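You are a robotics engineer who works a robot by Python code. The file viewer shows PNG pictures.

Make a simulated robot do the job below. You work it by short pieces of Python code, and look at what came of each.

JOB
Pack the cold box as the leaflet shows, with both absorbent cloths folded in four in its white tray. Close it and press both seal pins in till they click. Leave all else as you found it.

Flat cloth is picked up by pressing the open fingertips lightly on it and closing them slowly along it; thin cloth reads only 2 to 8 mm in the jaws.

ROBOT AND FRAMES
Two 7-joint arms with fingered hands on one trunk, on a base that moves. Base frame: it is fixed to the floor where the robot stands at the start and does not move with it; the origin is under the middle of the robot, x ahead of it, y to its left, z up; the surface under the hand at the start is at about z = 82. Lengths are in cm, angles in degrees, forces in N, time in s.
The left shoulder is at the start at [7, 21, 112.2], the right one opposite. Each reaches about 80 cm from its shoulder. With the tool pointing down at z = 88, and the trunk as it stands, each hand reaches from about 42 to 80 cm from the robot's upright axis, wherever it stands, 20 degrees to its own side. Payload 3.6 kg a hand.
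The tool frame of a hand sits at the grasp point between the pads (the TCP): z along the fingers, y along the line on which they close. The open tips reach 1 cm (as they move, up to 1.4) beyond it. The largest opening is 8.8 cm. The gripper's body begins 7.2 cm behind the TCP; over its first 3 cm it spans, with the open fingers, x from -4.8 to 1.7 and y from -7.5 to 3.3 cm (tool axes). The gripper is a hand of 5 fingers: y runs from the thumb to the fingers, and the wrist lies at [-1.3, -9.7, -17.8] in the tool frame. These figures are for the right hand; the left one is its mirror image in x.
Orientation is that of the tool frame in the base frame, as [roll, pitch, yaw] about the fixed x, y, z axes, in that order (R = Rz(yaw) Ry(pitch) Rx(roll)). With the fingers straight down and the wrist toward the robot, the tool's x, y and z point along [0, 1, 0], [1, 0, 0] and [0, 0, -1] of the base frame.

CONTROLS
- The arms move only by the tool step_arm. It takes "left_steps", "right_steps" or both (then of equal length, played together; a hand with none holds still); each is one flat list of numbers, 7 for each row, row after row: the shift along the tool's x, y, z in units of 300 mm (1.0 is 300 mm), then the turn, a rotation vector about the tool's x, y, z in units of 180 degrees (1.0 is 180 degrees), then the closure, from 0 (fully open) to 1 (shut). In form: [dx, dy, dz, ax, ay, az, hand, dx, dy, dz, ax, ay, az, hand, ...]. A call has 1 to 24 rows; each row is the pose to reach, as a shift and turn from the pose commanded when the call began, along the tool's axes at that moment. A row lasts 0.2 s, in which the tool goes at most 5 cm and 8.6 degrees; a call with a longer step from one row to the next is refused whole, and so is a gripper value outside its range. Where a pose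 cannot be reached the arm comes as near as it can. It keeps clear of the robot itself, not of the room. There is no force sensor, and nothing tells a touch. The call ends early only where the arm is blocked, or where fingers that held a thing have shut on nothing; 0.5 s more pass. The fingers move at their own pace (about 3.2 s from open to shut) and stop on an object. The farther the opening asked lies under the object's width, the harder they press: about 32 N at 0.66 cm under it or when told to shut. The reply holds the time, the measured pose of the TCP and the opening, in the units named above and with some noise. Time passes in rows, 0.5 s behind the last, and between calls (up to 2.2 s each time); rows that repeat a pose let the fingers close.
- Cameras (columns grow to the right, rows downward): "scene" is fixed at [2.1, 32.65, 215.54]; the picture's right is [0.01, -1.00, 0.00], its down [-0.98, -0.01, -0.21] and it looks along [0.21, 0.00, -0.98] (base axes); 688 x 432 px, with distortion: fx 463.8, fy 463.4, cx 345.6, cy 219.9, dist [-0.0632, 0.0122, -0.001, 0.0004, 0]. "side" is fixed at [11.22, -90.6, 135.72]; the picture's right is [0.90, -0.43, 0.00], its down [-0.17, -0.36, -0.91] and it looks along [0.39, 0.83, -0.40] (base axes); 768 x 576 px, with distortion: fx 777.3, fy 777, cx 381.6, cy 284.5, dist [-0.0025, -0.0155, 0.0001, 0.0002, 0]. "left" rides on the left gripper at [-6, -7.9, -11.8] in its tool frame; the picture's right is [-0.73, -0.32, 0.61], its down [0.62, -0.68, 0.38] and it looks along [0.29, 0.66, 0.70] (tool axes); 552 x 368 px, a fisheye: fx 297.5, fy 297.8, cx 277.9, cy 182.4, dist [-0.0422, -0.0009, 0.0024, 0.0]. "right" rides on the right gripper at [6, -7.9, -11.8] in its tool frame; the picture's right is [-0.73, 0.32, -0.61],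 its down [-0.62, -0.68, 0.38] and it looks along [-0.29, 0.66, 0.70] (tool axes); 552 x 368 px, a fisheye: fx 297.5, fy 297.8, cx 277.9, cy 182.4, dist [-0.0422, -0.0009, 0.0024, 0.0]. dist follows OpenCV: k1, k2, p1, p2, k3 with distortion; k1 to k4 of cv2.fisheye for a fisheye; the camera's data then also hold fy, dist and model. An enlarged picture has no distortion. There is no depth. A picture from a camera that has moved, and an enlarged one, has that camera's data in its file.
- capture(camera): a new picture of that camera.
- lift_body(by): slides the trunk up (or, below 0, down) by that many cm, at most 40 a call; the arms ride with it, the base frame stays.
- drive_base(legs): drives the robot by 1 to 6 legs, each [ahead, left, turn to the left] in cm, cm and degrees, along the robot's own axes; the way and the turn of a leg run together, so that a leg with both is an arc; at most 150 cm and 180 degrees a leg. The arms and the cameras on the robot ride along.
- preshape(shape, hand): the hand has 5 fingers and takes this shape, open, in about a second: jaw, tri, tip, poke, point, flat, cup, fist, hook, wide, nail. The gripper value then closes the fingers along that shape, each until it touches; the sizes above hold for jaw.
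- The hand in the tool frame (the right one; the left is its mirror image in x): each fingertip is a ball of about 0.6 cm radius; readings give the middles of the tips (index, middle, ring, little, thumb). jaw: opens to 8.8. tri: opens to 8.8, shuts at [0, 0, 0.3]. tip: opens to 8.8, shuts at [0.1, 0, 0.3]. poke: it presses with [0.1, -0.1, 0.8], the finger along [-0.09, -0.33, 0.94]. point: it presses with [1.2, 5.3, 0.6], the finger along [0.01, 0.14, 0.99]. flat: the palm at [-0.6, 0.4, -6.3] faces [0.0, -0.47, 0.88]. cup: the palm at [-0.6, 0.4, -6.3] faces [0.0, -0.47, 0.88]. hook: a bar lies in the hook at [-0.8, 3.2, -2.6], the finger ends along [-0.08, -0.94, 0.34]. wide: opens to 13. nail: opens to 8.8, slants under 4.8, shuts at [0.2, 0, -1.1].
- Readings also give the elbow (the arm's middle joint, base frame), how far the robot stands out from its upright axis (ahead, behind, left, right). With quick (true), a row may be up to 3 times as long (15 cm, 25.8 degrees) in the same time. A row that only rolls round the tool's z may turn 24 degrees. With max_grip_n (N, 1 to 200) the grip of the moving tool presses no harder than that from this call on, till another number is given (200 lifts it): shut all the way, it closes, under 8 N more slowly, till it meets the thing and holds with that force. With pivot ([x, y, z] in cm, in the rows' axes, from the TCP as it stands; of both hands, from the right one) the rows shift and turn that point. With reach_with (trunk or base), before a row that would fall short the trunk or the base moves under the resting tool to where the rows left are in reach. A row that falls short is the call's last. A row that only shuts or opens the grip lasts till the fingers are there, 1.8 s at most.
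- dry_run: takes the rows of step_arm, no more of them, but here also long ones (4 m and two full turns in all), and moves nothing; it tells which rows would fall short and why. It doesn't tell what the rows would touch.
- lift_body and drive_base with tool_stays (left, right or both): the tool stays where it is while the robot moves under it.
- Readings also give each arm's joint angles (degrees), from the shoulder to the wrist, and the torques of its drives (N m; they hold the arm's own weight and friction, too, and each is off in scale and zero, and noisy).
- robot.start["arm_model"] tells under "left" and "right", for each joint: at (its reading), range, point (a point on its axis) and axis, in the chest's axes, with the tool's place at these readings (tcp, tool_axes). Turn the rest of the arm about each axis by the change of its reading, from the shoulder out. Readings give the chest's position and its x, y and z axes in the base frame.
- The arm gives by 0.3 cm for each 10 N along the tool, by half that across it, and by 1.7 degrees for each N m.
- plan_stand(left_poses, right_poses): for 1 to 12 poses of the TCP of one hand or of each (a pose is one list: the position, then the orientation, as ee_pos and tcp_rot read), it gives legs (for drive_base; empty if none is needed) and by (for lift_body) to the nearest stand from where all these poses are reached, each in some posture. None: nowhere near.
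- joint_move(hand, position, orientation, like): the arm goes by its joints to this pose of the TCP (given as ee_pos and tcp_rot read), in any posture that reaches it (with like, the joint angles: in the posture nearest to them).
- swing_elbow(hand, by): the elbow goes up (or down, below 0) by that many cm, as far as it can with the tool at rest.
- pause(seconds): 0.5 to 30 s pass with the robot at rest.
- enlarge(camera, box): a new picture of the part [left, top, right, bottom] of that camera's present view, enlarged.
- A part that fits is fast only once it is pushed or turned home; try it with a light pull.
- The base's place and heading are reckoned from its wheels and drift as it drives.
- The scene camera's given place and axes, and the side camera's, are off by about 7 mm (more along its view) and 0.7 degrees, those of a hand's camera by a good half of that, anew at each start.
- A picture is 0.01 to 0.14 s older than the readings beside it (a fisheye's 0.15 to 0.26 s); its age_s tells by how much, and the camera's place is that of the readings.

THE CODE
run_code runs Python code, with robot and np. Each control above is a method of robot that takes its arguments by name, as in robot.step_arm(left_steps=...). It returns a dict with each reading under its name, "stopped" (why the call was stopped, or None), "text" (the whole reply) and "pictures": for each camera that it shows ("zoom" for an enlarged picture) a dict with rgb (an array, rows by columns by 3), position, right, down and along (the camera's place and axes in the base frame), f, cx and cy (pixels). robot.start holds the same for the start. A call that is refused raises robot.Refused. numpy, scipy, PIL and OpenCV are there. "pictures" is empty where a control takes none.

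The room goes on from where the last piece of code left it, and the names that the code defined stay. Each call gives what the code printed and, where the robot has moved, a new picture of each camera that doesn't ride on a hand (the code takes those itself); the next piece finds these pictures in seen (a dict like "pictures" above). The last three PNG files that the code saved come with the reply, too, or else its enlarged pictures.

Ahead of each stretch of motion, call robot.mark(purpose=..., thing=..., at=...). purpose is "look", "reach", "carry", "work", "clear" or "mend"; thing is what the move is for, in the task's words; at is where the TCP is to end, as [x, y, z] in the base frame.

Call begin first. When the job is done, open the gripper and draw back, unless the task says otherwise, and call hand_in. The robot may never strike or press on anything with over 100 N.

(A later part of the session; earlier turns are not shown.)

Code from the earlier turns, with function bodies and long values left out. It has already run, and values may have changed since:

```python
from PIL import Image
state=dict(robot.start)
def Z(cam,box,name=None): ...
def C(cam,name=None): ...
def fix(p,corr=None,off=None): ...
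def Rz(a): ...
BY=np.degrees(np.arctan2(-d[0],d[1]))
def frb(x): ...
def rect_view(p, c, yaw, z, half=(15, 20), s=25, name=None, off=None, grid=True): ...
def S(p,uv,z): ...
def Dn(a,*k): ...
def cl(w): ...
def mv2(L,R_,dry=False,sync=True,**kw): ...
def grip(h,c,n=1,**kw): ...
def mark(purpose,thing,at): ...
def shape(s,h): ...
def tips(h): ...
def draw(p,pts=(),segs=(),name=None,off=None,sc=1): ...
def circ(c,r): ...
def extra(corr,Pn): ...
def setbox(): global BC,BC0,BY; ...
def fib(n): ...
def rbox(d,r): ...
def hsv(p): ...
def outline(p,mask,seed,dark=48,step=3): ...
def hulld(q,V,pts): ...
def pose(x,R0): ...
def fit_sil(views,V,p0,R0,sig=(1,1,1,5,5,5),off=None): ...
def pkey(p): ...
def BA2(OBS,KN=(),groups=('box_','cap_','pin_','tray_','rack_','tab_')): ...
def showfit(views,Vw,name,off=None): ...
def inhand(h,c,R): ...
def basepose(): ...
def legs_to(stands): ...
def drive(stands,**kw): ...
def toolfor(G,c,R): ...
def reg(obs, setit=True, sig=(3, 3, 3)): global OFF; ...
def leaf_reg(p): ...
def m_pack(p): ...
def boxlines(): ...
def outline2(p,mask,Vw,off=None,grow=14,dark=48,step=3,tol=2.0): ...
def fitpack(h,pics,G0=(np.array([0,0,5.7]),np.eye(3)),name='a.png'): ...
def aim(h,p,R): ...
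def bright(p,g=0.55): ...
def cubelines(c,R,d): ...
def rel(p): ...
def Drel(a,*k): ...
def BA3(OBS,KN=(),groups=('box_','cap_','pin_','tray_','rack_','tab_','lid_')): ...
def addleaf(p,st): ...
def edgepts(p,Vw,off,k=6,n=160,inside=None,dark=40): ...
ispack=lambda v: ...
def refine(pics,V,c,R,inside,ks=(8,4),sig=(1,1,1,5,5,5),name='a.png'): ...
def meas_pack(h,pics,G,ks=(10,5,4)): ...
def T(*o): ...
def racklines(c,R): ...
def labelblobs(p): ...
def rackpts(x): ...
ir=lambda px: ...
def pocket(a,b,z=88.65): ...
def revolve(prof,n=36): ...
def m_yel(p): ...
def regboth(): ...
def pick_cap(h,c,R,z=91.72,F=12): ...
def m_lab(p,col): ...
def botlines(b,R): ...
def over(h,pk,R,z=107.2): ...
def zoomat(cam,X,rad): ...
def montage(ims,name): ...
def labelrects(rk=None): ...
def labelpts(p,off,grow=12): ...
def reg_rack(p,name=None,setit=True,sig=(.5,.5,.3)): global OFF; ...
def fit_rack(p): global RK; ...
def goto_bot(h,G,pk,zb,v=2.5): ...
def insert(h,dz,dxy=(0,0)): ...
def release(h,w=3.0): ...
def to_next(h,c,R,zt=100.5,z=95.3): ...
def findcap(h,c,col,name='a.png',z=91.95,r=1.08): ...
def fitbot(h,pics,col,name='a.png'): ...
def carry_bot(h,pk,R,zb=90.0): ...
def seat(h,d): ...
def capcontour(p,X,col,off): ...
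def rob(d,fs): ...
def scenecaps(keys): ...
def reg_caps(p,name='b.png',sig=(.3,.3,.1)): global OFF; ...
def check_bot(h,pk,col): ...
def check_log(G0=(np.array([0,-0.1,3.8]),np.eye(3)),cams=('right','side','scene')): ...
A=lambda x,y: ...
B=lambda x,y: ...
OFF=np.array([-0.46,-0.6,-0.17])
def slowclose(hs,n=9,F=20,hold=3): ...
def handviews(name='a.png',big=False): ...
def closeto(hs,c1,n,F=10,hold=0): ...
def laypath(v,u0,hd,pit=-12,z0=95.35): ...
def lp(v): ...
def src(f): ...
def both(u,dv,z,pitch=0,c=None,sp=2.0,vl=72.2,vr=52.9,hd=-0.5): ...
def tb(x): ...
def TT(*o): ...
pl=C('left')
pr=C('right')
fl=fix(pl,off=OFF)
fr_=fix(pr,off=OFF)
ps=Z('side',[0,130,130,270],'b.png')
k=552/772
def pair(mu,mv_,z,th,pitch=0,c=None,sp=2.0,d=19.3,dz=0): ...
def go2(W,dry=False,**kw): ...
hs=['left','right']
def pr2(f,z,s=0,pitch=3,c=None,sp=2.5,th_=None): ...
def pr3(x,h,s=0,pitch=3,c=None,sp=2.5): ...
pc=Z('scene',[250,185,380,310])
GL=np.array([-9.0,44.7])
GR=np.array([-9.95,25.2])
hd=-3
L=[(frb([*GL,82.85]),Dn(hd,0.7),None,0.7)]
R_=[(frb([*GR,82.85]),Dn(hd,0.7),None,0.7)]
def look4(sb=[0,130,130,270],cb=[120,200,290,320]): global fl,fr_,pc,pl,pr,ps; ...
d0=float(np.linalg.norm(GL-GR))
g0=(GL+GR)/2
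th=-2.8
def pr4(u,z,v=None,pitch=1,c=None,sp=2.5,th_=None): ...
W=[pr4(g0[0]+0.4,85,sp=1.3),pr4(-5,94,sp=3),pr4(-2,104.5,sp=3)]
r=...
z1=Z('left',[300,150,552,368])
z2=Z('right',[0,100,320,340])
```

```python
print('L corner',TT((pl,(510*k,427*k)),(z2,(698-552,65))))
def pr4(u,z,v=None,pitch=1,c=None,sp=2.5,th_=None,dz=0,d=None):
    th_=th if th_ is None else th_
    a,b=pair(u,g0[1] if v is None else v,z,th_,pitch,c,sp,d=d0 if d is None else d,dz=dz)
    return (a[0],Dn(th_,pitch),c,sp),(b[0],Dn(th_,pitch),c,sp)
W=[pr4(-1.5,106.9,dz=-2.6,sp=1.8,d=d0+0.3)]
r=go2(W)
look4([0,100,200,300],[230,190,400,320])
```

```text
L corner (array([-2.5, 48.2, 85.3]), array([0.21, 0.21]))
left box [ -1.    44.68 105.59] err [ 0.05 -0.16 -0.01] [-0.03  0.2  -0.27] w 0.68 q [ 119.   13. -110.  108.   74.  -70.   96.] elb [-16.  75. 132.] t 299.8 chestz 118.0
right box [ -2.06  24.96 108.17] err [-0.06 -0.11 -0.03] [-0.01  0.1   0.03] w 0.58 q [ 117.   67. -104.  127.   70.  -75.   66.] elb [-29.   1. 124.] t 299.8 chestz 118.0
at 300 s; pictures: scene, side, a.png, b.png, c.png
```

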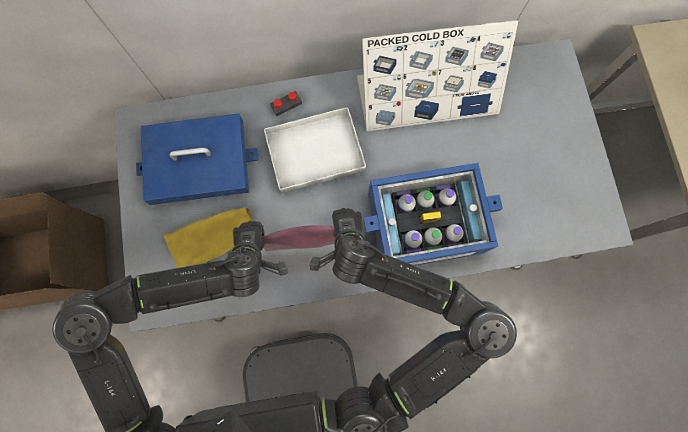

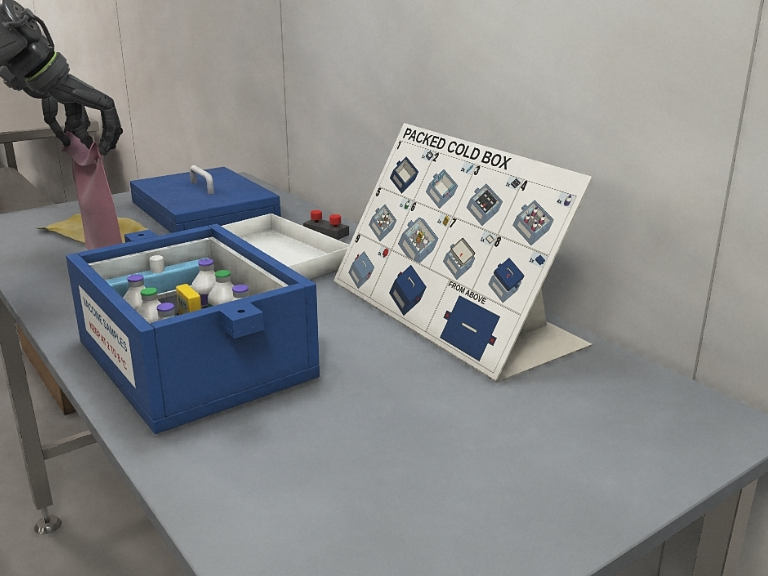

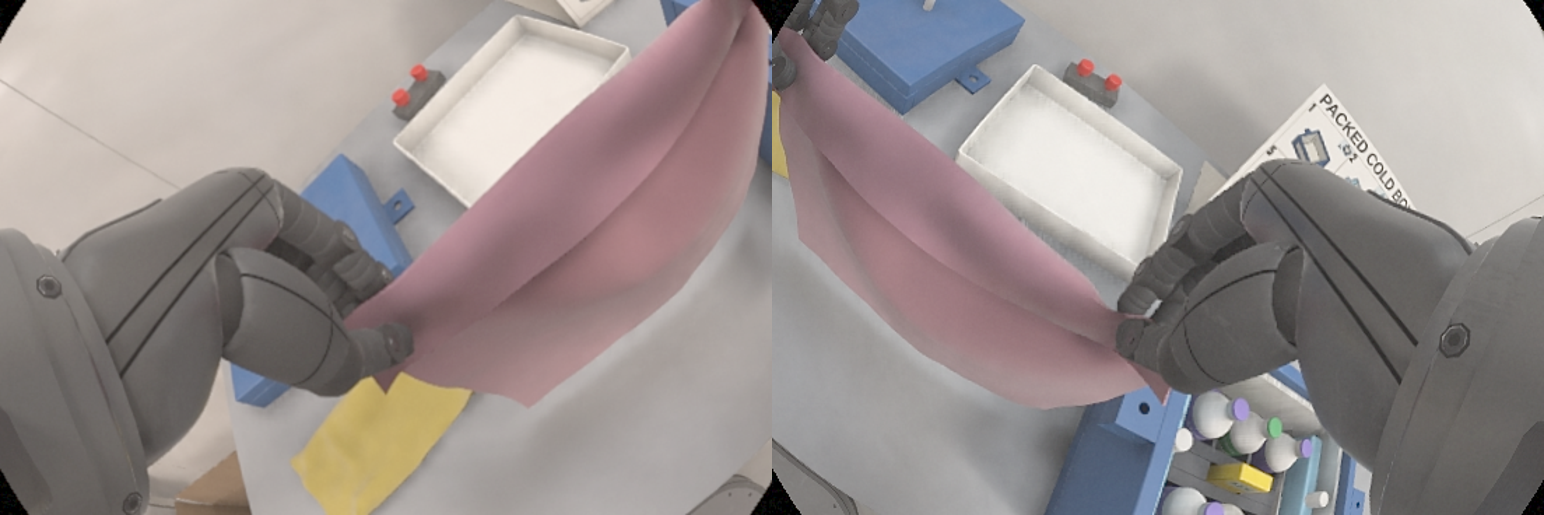

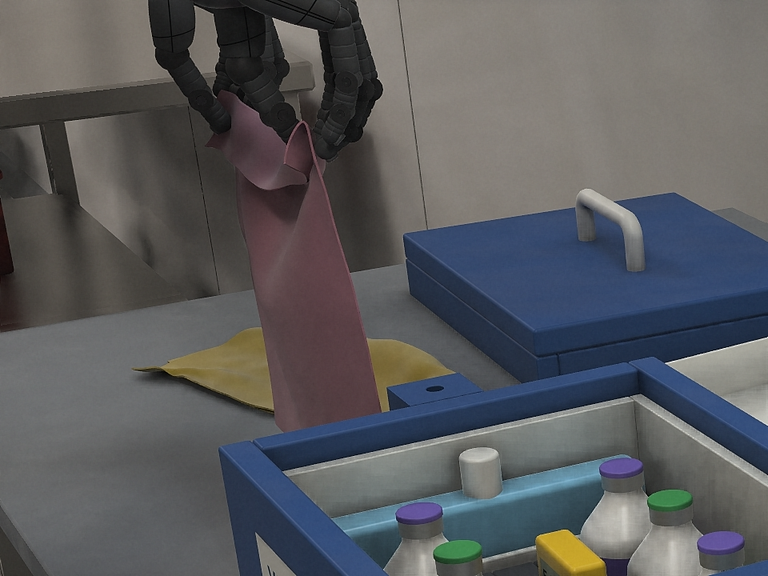

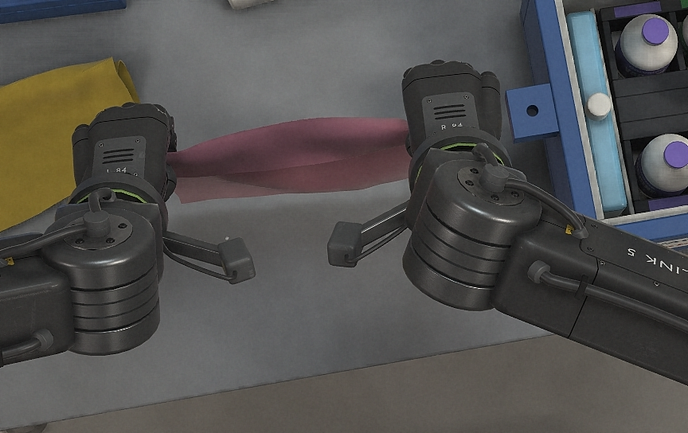

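```python
print('L corner',TT((pl,(528*k,407*k)),(pr,((798-772)*k,235*k))))
dd=d0+0.3
W=[pr4(-5.5,82+20.4+1.3,v=33.6,dz=-2.6,sp=2,d=dd),pr4(-1,82+18.2+1.3,v=33.9,dz=-2.6,sp=2,d=dd),pr4(4.5,82+16+1.3,v=34.3,dz=-2.6,sp=2.2,d=dd),pr4(9.5,82+12.5+1.3,v=34.2,dz=-2.6,sp=2.2,d=dd)]
mark('work','pink cloth',W[-1][1][0])
r=go2(W,dry=True)
if 'every row' in r['text']:
    r=go2(W)
    look4([0,130,200,300],[230,190,400,320])
```

```text
L corner (array([-1.2, 46.4, 85.8]), array([0.04, 0.04]))
12 rows; every row is in reach
left fingertips at the last pose, as now bent (base frame): [[32.2, 54.1, 94.2], [32.2, 55.5, 94.3], [31.5, 56.9, 94.4], [31.4, 58.2, 95.5], [30.9, 54.4, 94.4]]
right fingertips at the last pose, as now bent (base frame): [[34.8, 35.6, 96.8], [34.9, 34.2, 96.9], [34.7, 32.8, 97.0], [35.0, 31.5, 98.1], [33.7, 34.9, 97.0]]
left box [10.04 43.98 94.51] err [ 0.08 -0.1   0.01] [0.07 0.21 0.23] w 0.68 q [ 103.    4. -119.   80.   67.  -56.   87.] elb [-13.  70. 123.] t 303.2 chestz 118.03
right box [ 9.02 24.21 97.06] err [ 0.02 -0.09 -0.04] [-0.03  0.2   0.03] w 0.58 q [ 100.   54. -109.  102.   59.  -57.   64.] elb [-22.   5. 121.] t 303.2 chestz 118.03
at 303 s; pictures: scene, side, a.png, b.png, c.png
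```

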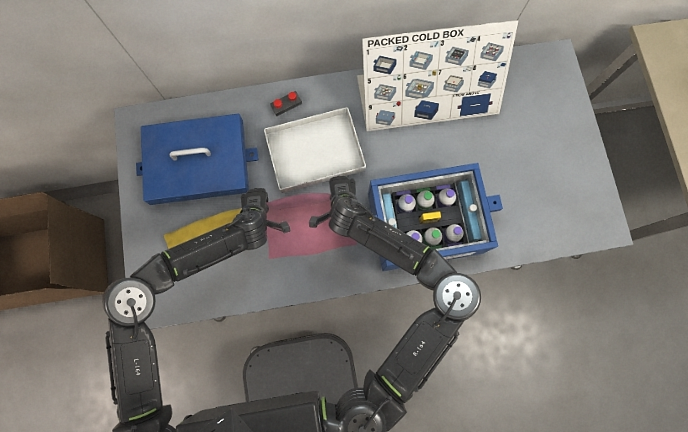

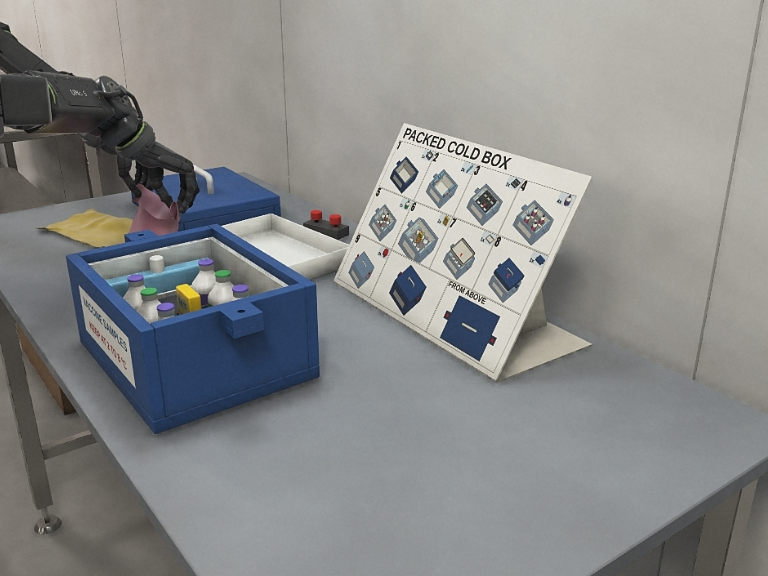

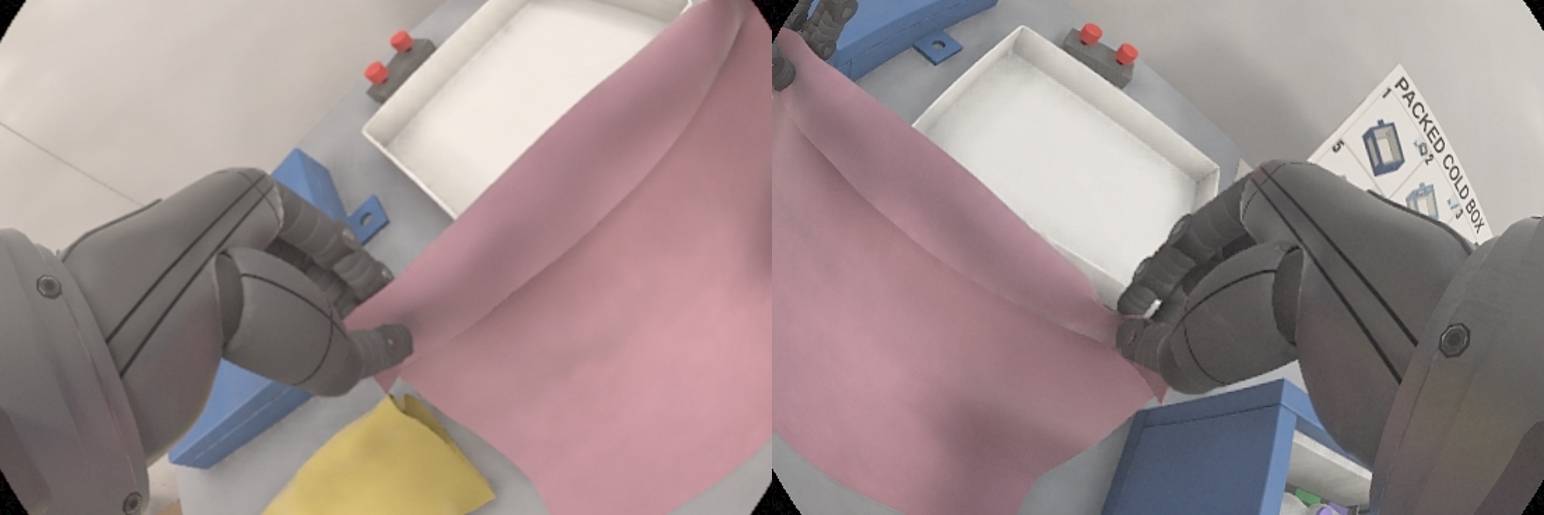

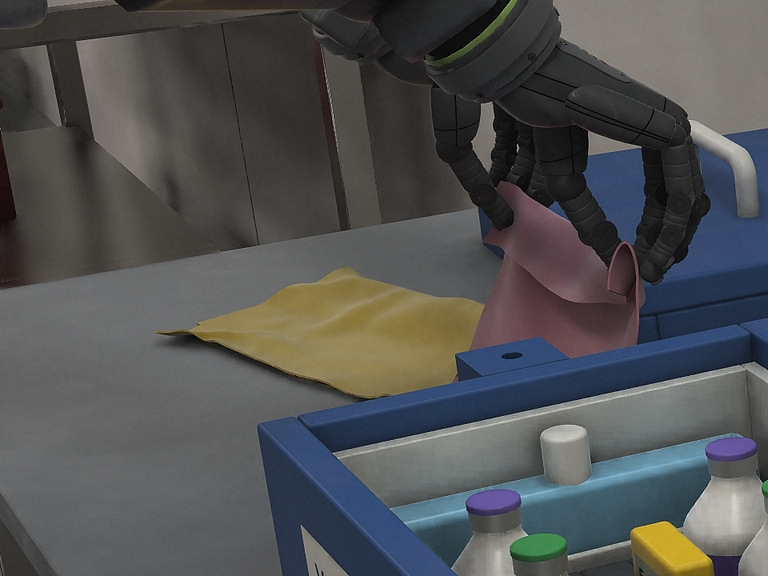

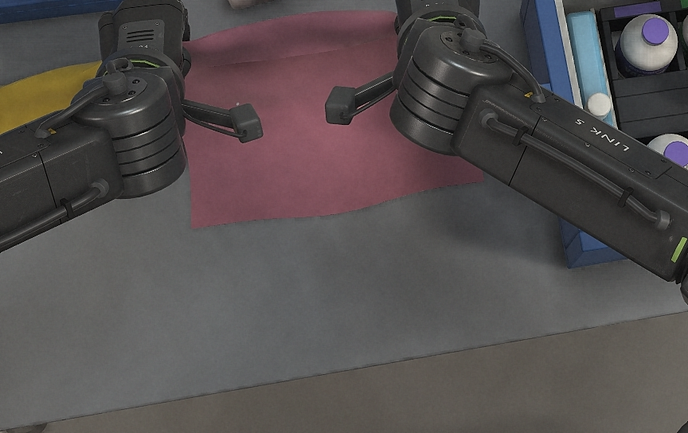

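```python
for uv in [(193,228),(260,219),(335,214),(410,195),(483,181)]: print(tb(S(pc,uv,82.2)))
z3=Z('side',[120,170,200,230],'a.png')
z1=Z('left',[220,180,330,300]); z2=Z('right',[220,180,330,300])
montage([bright(z1)['rgb'],bright(z2)['rgb']],'b.png')
print('held L corner',TT((pl,(387*k,394*k)),(ps,(483,243))),'held R corner',TT((pr,((1161-772)*k,404*k)),(ps,(607,288))))
```

```text
[-2.7 46.6 82.2]
[-2.9 40.7 82.2]
[-3.5 34.2 82.2]
[-3.  27.4 82.2]
[-2.9 20.9 82.2]
held L corner (array([ 8.9, 46.4, 92.4]), array([0.12, 0.12])) held R corner (array([ 6.8, 22.1, 96.7]), array([0.15, 0.15]))
at 303 s; pictures: a.png, b.png
```

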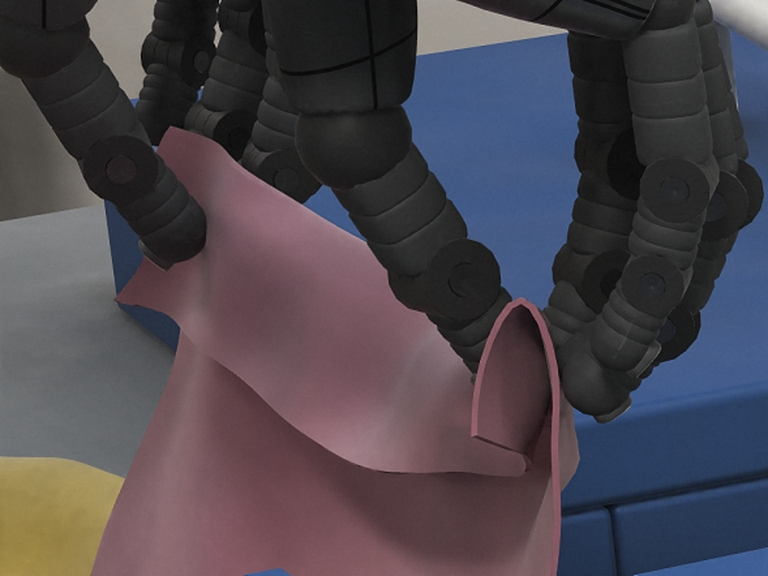

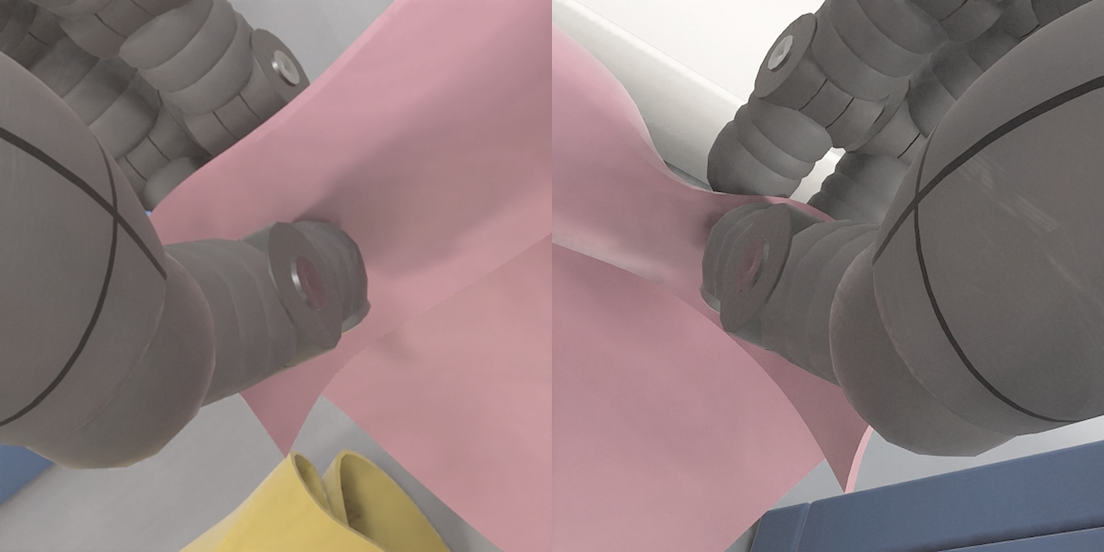

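```python
zz=Dn(0,0,10)[:,2]@Rz(BY); print('roll+10 z',np.round(zz,2))
sg=1 if zz[1]<0 else -1
def lp(x,h,pitch,c=None,sp=2.2): return (frb([-2.8+x,43.75,82+h]),Dn(-2,pitch),c,sp)
def rp(x,h,pitch,roll,c=None,sp=2.2): return (frb([-2.9+x,24.0,82+h]),Dn(-2,pitch,sg*roll),c,sp)
L=[lp(13.0,8.3,-6),lp(9.6,5.6,-15),lp(6.5,3.4,-24),lp(6.3,1.5,-24,sp=1.2)]
R_=[rp(12.6,10.9,-6,3),rp(8.0,7.6,-15,8),rp(3.8,3.8,-24,11),rp(3.5,1.5,-24,11,sp=1.2)]
r=mv2(L,R_,dry=True)
if 'every row' in r['text']:
    r=mv2(L,R_)
    look4([0,130,200,300],[230,190,400,320])
```

```text
roll+10 z [ 0.    0.17 -0.98]
11 rows; every row is in reach
left fingertips at the last pose, as now bent (base frame): [[25.7, 52.6, 82.9], [25.7, 54.0, 82.9], [25.1, 55.3, 83.2], [25.4, 56.7, 84.2], [24.6, 52.9, 83.6]]
right fingertips at the last pose, as now bent (base frame): [[26.3, 33.7, 82.8], [26.6, 32.3, 83.2], [26.7, 31.0, 83.6], [27.5, 30.0, 84.8], [25.5, 33.1, 83.5]]
left box [ 3.55 43.61 83.55] err [ 0.07 -0.13  0.05] [ 0.1   0.02 -0.07] w 0.61 q [  88.    0. -116.   66.   85.  -60.   68.] elb [-12.  68. 116.] t 306.1 chestz 118.09
right box [ 0.58 24.01 83.54] err [-0.02  0.01  0.04] [ 0.09  0.23 -0.03] w 0.58 q [  91.   46. -118.   97.   70.  -63.   56.] elb [-19.   8. 117.] t 306.1 chestz 118.09
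at 306 s; pictures: scene, side, a.png, b.png, c.png
```

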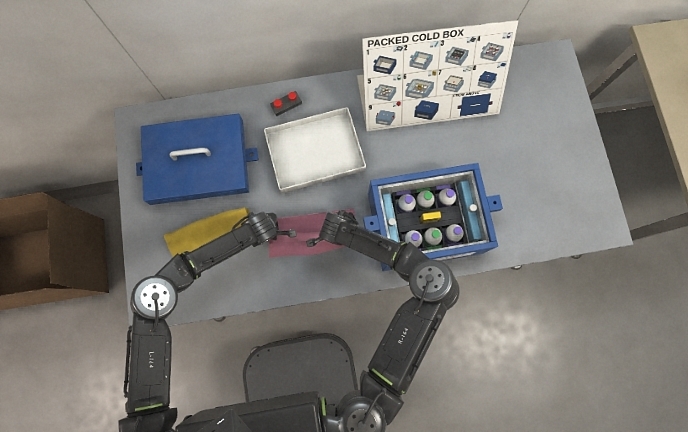

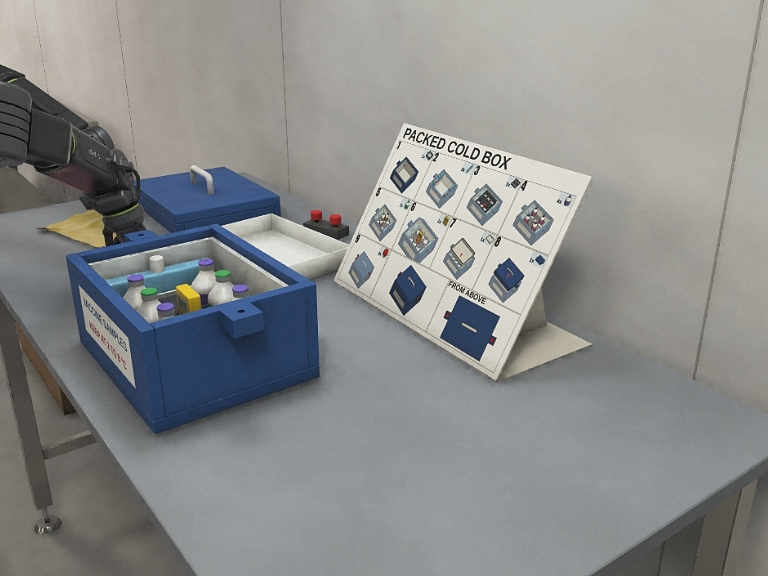

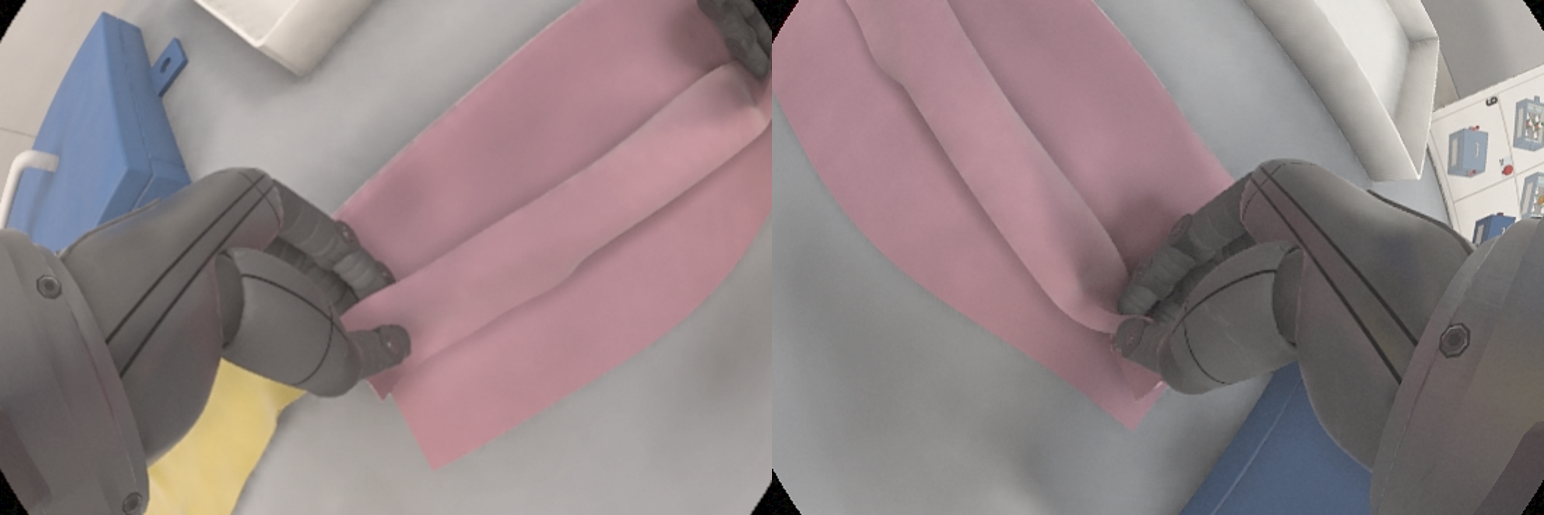

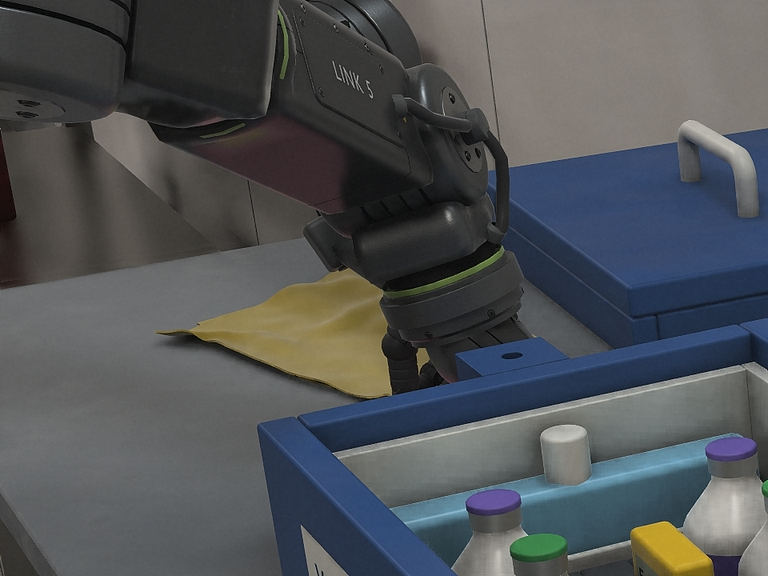

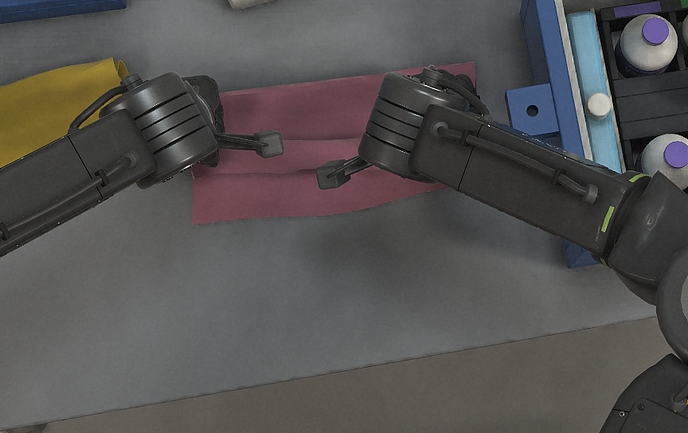

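```python
mark('clear','pink cloth',frb([-3,26,95]))
L=[lp(5.5,2.0,-18,cl(1.8),0.6),lp(4.0,2.05,-12,cl(3.0),0.8),lp(2.0,1.9,-8,cl(3.4),1.1),lp(-0.8,1.85,-8,None,1.4),lp(-1.0,5,-5,None,2),(frb([-1,45,95]),Dn(-2,0),None,3.5)]
R_=[rp(2.7,2.05,-18,11,cl(1.8),0.6),rp(1.4,2.1,-12,11,cl(3.0),0.8),rp(0.2,1.95,-8,11,cl(3.4),1.1),rp(-1.5,1.9,-8,11,None,1.4),rp(-1.5,5,-5,11,None,2),(frb([-1,27,95]),Dn(-2,0,sg*3),None,3.5)]
r=mv2(L,R_,dry=True)
if 'every row' in r['text']:
    r=mv2(L,R_)
    look4([0,130,200,300],[230,190,400,320])
    c0=frb([3,34,82.4])
    a=rect_view(pl,c0,BY,82.4,(11,17),22,off=OFF); b=rect_view(pr,c0,BY,82.4,(11,17),22,off=OFF)
    montage([a,b],'b.png')
```

```text
13 rows; every row is in reach
left fingertips at the last pose, as now bent (base frame): [[21.2, 53.0, 94.7], [21.0, 54.4, 94.8], [20.5, 55.7, 94.9], [20.4, 57.0, 96.0], [19.9, 53.3, 94.9]]
right fingertips at the last pose, as now bent (base frame): [[24.4, 36.4, 94.7], [24.5, 35.0, 94.8], [24.4, 33.6, 95.0], [24.7, 32.4, 96.2], [23.4, 35.7, 94.9]]
left box [-0.91 44.85 95.  ] err [ 0.12 -0.13  0.  ] [0.3  0.05 0.03] w 3.31 q [ 103.   11. -113.  107.   58.  -72.  104.] elb [-13.  74. 124.] t 309.4 chestz 118.21
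right box [-1.04 26.93 94.96] err [-0.03 -0.07 -0.04] [-0.03  0.2   0.12] w 3.31 q [ 101.   60. -114.  126.   48.  -67.   79.] elb [-25.   3. 120.] t 309.4 chestz 118.21
at 309 s; pictures: scene, side, a.png, c.png, b.png
```

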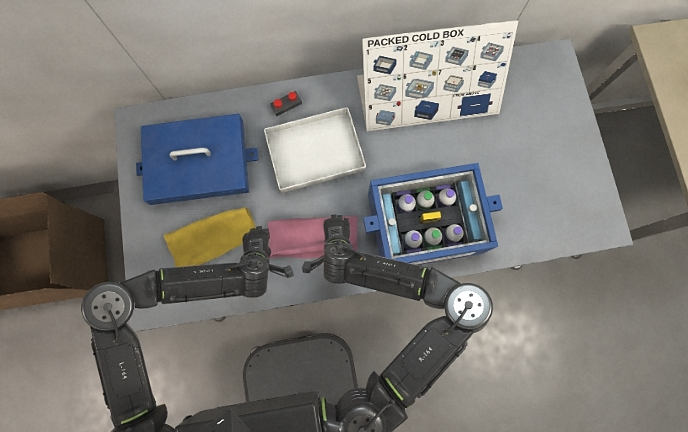

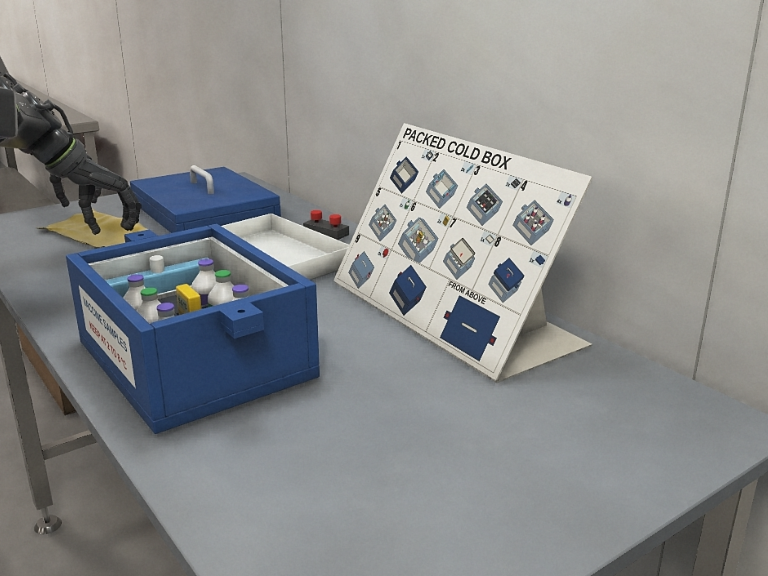

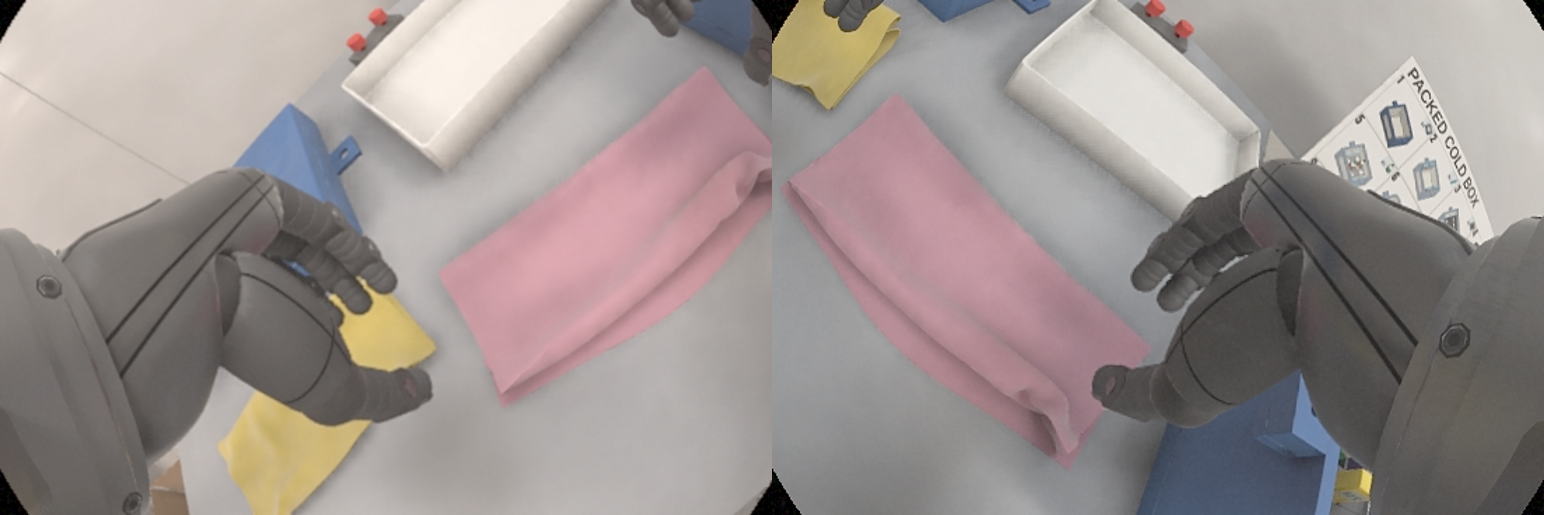

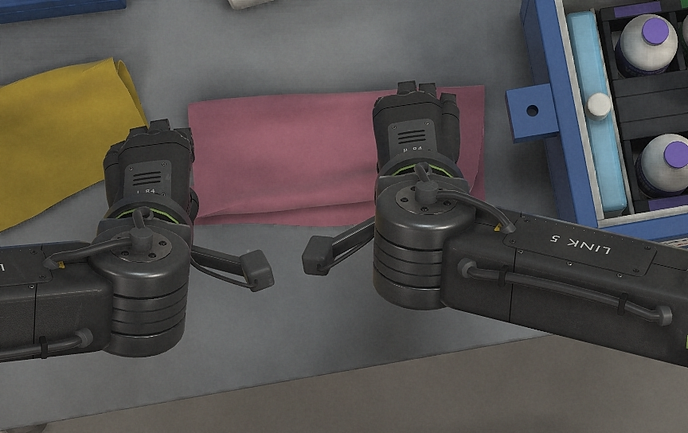

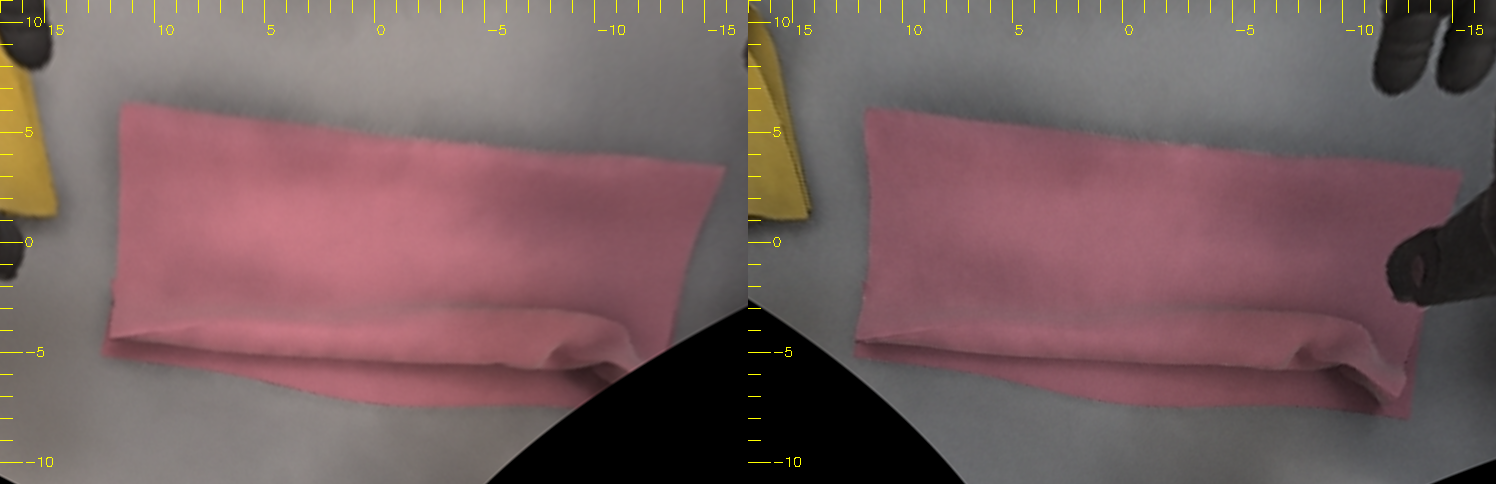

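```python
z1=Z('left',[300,170,440,310]); z2=Z('right',[130,230,270,368]); z3=Z('left',[440,30,552,200]); z4=Z('right',[0,50,130,200])
montage([bright(z1,.9)['rgb'],bright(z2,.9)['rgb']],'a.png'); montage([bright(z3,.9)['rgb'],bright(z4,.9)['rgb']],'b.png')
```

```text
at 309 s; pictures: a.png, b.png
```

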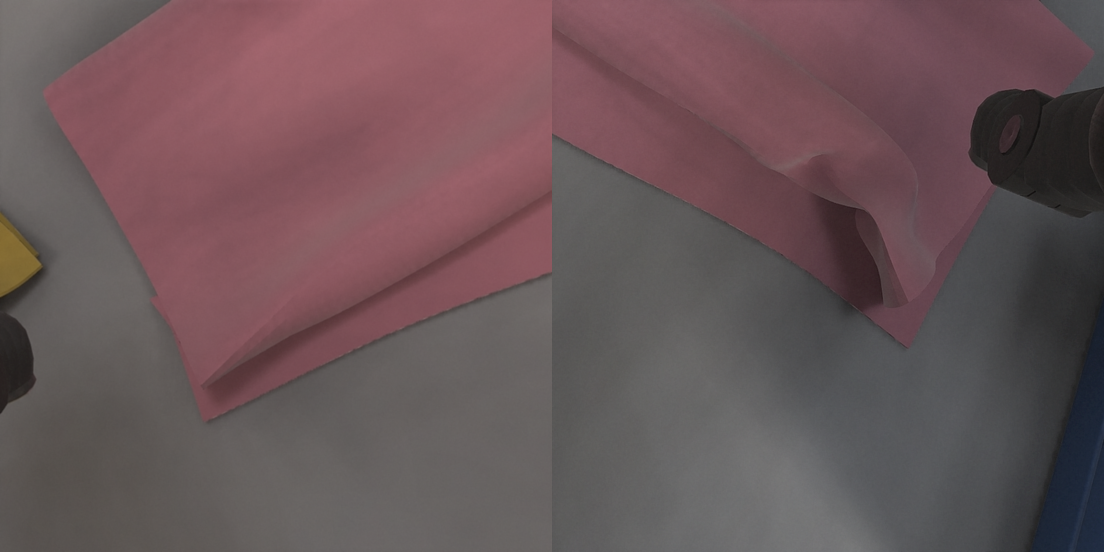

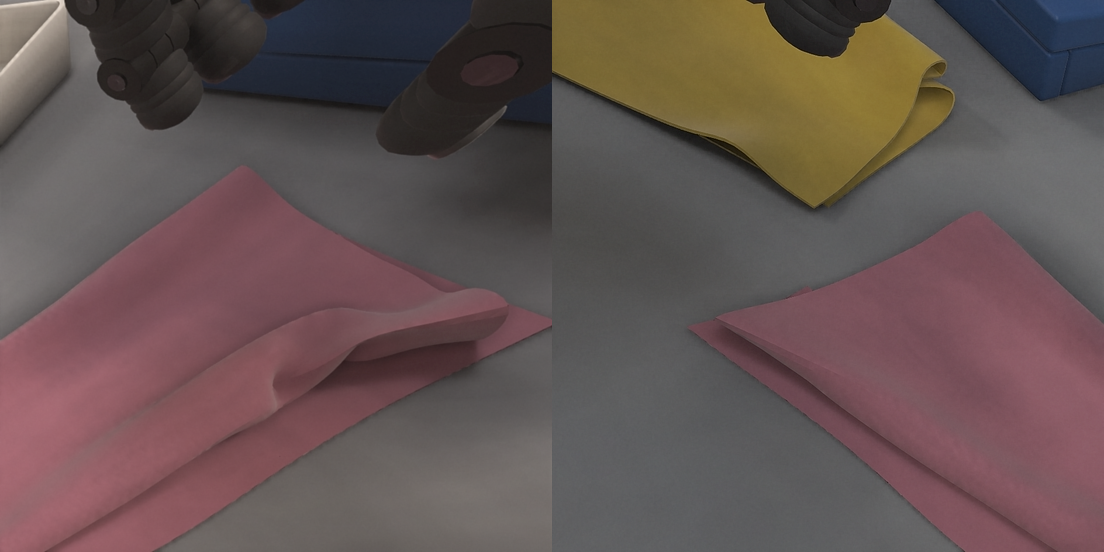

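```python
for a,b in [((274,412),(770-552,168)),((272,385),(790-552,168)),((350,345),(862-552,208)),((507,308),(903-552,305)),((476,341),(885-552,306)),((245,167),(1093-552,52)),((551,322),(908-552,348))]:
    print(TT((z3,a),(z2,b)))
for a,b in [((204,384),(718-552,319)),((207,421),(688-552,329)),((151,299),(808-552,288)),((46,93),(982-552,212)),((290,318),(830-552,370))]:
    print(TT((z1,a),(z4,b)))
```

```text
(array([-3. , 27.1, 83.2]), array([0., 0.]))
(array([-2.9, 27.1, 84.7]), array([0.23, 0.23]))
(array([-2.9, 24.6, 84. ]), array([0.06, 0.06]))
(array([-4.6, 22.8, 84.9]), array([0.03, 0.03]))
(array([-4.3, 21.8, 81.9]), array([0.04, 0.04]))
(array([ 5.4, 19.3, 83.7]), array([0.04, 0.04]))
(array([-5. , 20.7, 82. ]), array([0.04, 0.04]))
(array([-1.6, 45.7, 82.9]), array([0., 0.]))
(array([-2. , 46.6, 81.5]), array([0.01, 0.01]))
(array([ 1.6, 46.2, 81.5]), array([0.04, 0.04]))
(array([ 8.8, 45.3, 82.8]), array([0.03, 0.03]))
(array([-0.9, 43.2, 81.7]), array([0.16, 0.16]))
at 309 s; pictures: none, as the robot has not moved
```

```python
GL=np.array([-0.7,43.0]); GR=np.array([-1.8,25.3]); hd=-4
mark('mend','pink cloth',frb([*GR,83.15]))
L=[(frb([*GL,86]),Dn(hd,0),cl(3.5),3),(frb([*GL,83.2]),Dn(hd,0),None,1.2)]
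R_=[(frb([*GR,86]),Dn(hd,0),cl(3.5),3),(frb([*GR,83.2]),Dn(hd,0),None,1.2)]
r=mv2(L,R_,max_grip_n=10)
r=closeto(hs,cl(1.8),2,F=10)
r=grip(hs,cl(0.3),max_grip_n=8)
for h in hs: print(h,np.array(state[h+'_fingertips'])[[0,1,2,4]].tolist())
look4([0,130,200,300],[230,190,400,320])
```

```text
left box [-0.65 42.89 83.22] err [ 0.07 -0.1   0.02] [ 0.22 -0.18  0.03] w 3.42 q [  89.    5. -120.   96.   44.  -66.  108.] elb [-12.  71. 116.] t 311.4 chestz 117.92
right box [-1.8  25.26 83.2 ] err [ 0.01 -0.04  0.  ] [-0.21  0.08  0.13] w 3.46 q [  86.   59. -119.  119.   28.  -56.   91.] elb [-25.   3. 115.] t 311.4 chestz 117.92
left box [-0.66 42.9  83.21] err [ 0.06 -0.09  0.01] [ 0.21 -0.08  0.13] w 1.51 q [  89.    5. -120.   96.   44.  -66.  108.] elb [-12.  71. 116.] t 313.5 chestz 117.92
right box [-1.79 25.27 83.2 ] err [ 0.02 -0.03  0.  ] [-0.21  0.08  0.13] w 1.58 q [  86.   59. -119.  119.   28.  -56.   91.] elb [-25.   3. 115.] t 313.5 chestz 117.92
left [[-0.56, 0.98, 0.2], [0.92, 1.35, 0.17], [2.31, 0.99, 0.16], [-0.15, -0.49, -0.08]]
right [[0.55, 0.9, 0.17], [-0.88, 1.45, 0.19], [-2.28, 1.14, 0.0], [0.12, -0.43, -0.17]]
left box [-0.67 42.89 83.22] err [ 0.05 -0.1   0.02] [ 0.22 -0.18  0.13] w 1.08 q [  89.    5. -120.   96.   44.  -66.  108.] elb [-12.  71. 116.] t 314.4 chestz 117.92
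right box [-1.8  25.27 83.22] err [ 0.01 -0.03  0.02] [-0.11  0.09  0.13] w 1.12 q [  86.   59. -119.  119.   28.  -56.   91.] elb [-25.   3. 115.] t 314.4 chestz 117.92
left [[-0.53, 0.73, 0.14], [0.88, 1.13, 0.32], [2.36, 0.66, 0.08], [-0.1, -0.43, 0.01]]
right [[0.55, 0.82, 0.28], [-0.91, 1.14, 0.18], [-2.31, 0.71, 0.03], [0.12, -0.53, 0.05]]
at 314 s; pictures: scene, side, a.png, b.png, c.png
```

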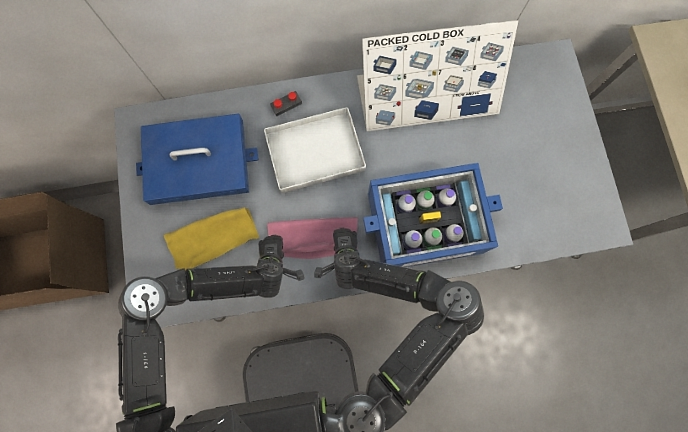

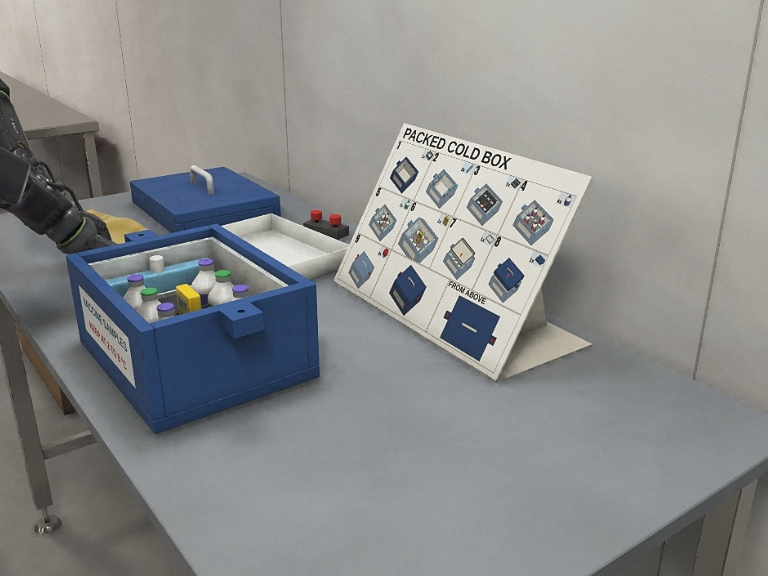

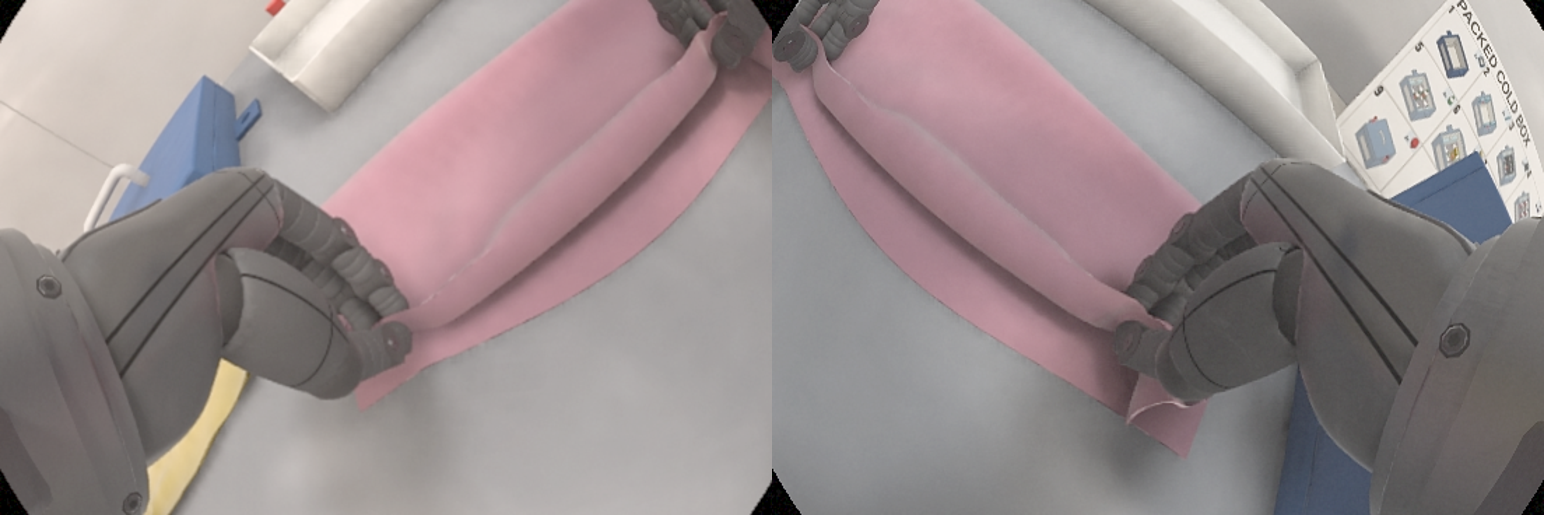

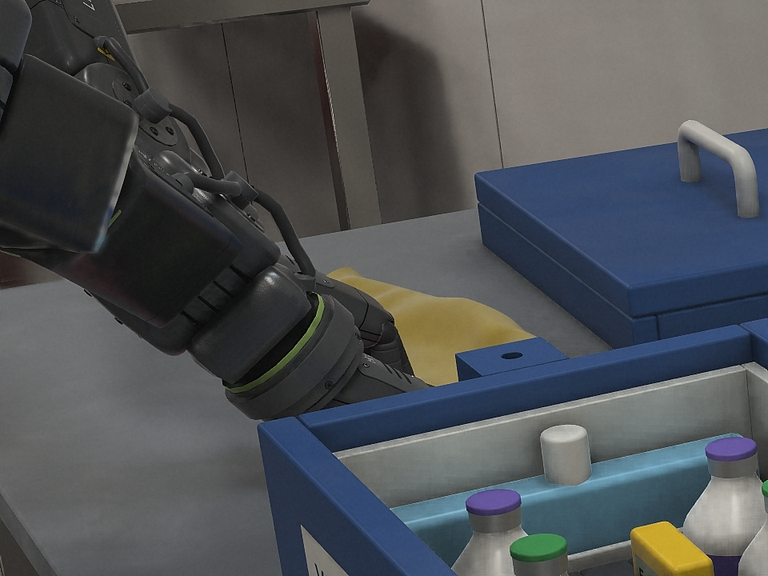

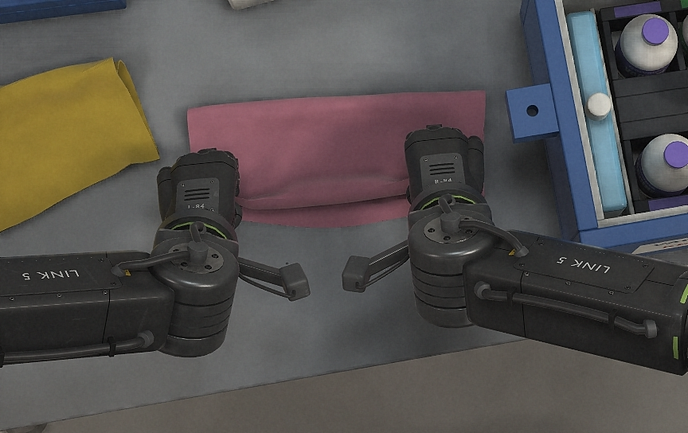

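```python
d0=float(np.linalg.norm(GL-GR)); g0=(GL+GR)/2; th=-3.5
W=[pr4(g0[0]+0.1,83.8,pitch=0,sp=0.3),pr4(g0[0]+1,86,pitch=0,sp=1.3),pr4(5,95,pitch=0,sp=3,v=33.9),pr4(12,107.3,pitch=0,sp=3,v=33.5,d=d0+0.2)]
mark('mend','pink cloth',W[-1][1][0])
r=go2(W,dry=True)
if 'every row' in r['text']:
    r=go2(W)
    look4([60,80,260,280],[230,170,400,300])
```

```text
14 rows; every row is in reach
left fingertips at the last pose, as now bent (base frame): [[35.1, 53.0, 107.1], [35.2, 54.4, 107.0], [34.6, 55.7, 107.2], [34.6, 57.0, 108.3], [33.8, 53.2, 107.3]]
right fingertips at the last pose, as now bent (base frame): [[37.1, 36.3, 107.0], [37.6, 34.9, 107.1], [37.3, 33.5, 107.2], [37.7, 32.2, 108.3], [35.9, 35.7, 107.3]]
left box [ 12.61  42.28 107.32] err [ 0.09 -0.16  0.02] [0.3  0.04 0.13] w 0.9 q [ 106.    2. -102.   67.   76.  -69.   66.] elb [-13.  69. 126.] t 317.8 chestz 117.99
right box [ 11.4   24.48 107.3 ] err [-0.04 -0.08  0.  ] [ 0.01 -0.1   0.13] w 0.72 q [ 112.   50. -107.   94.   75.  -64.   53.] elb [-22.   7. 125.] t 317.8 chestz 117.99
at 319 s; pictures: scene, side, a.png, b.png, c.png
```

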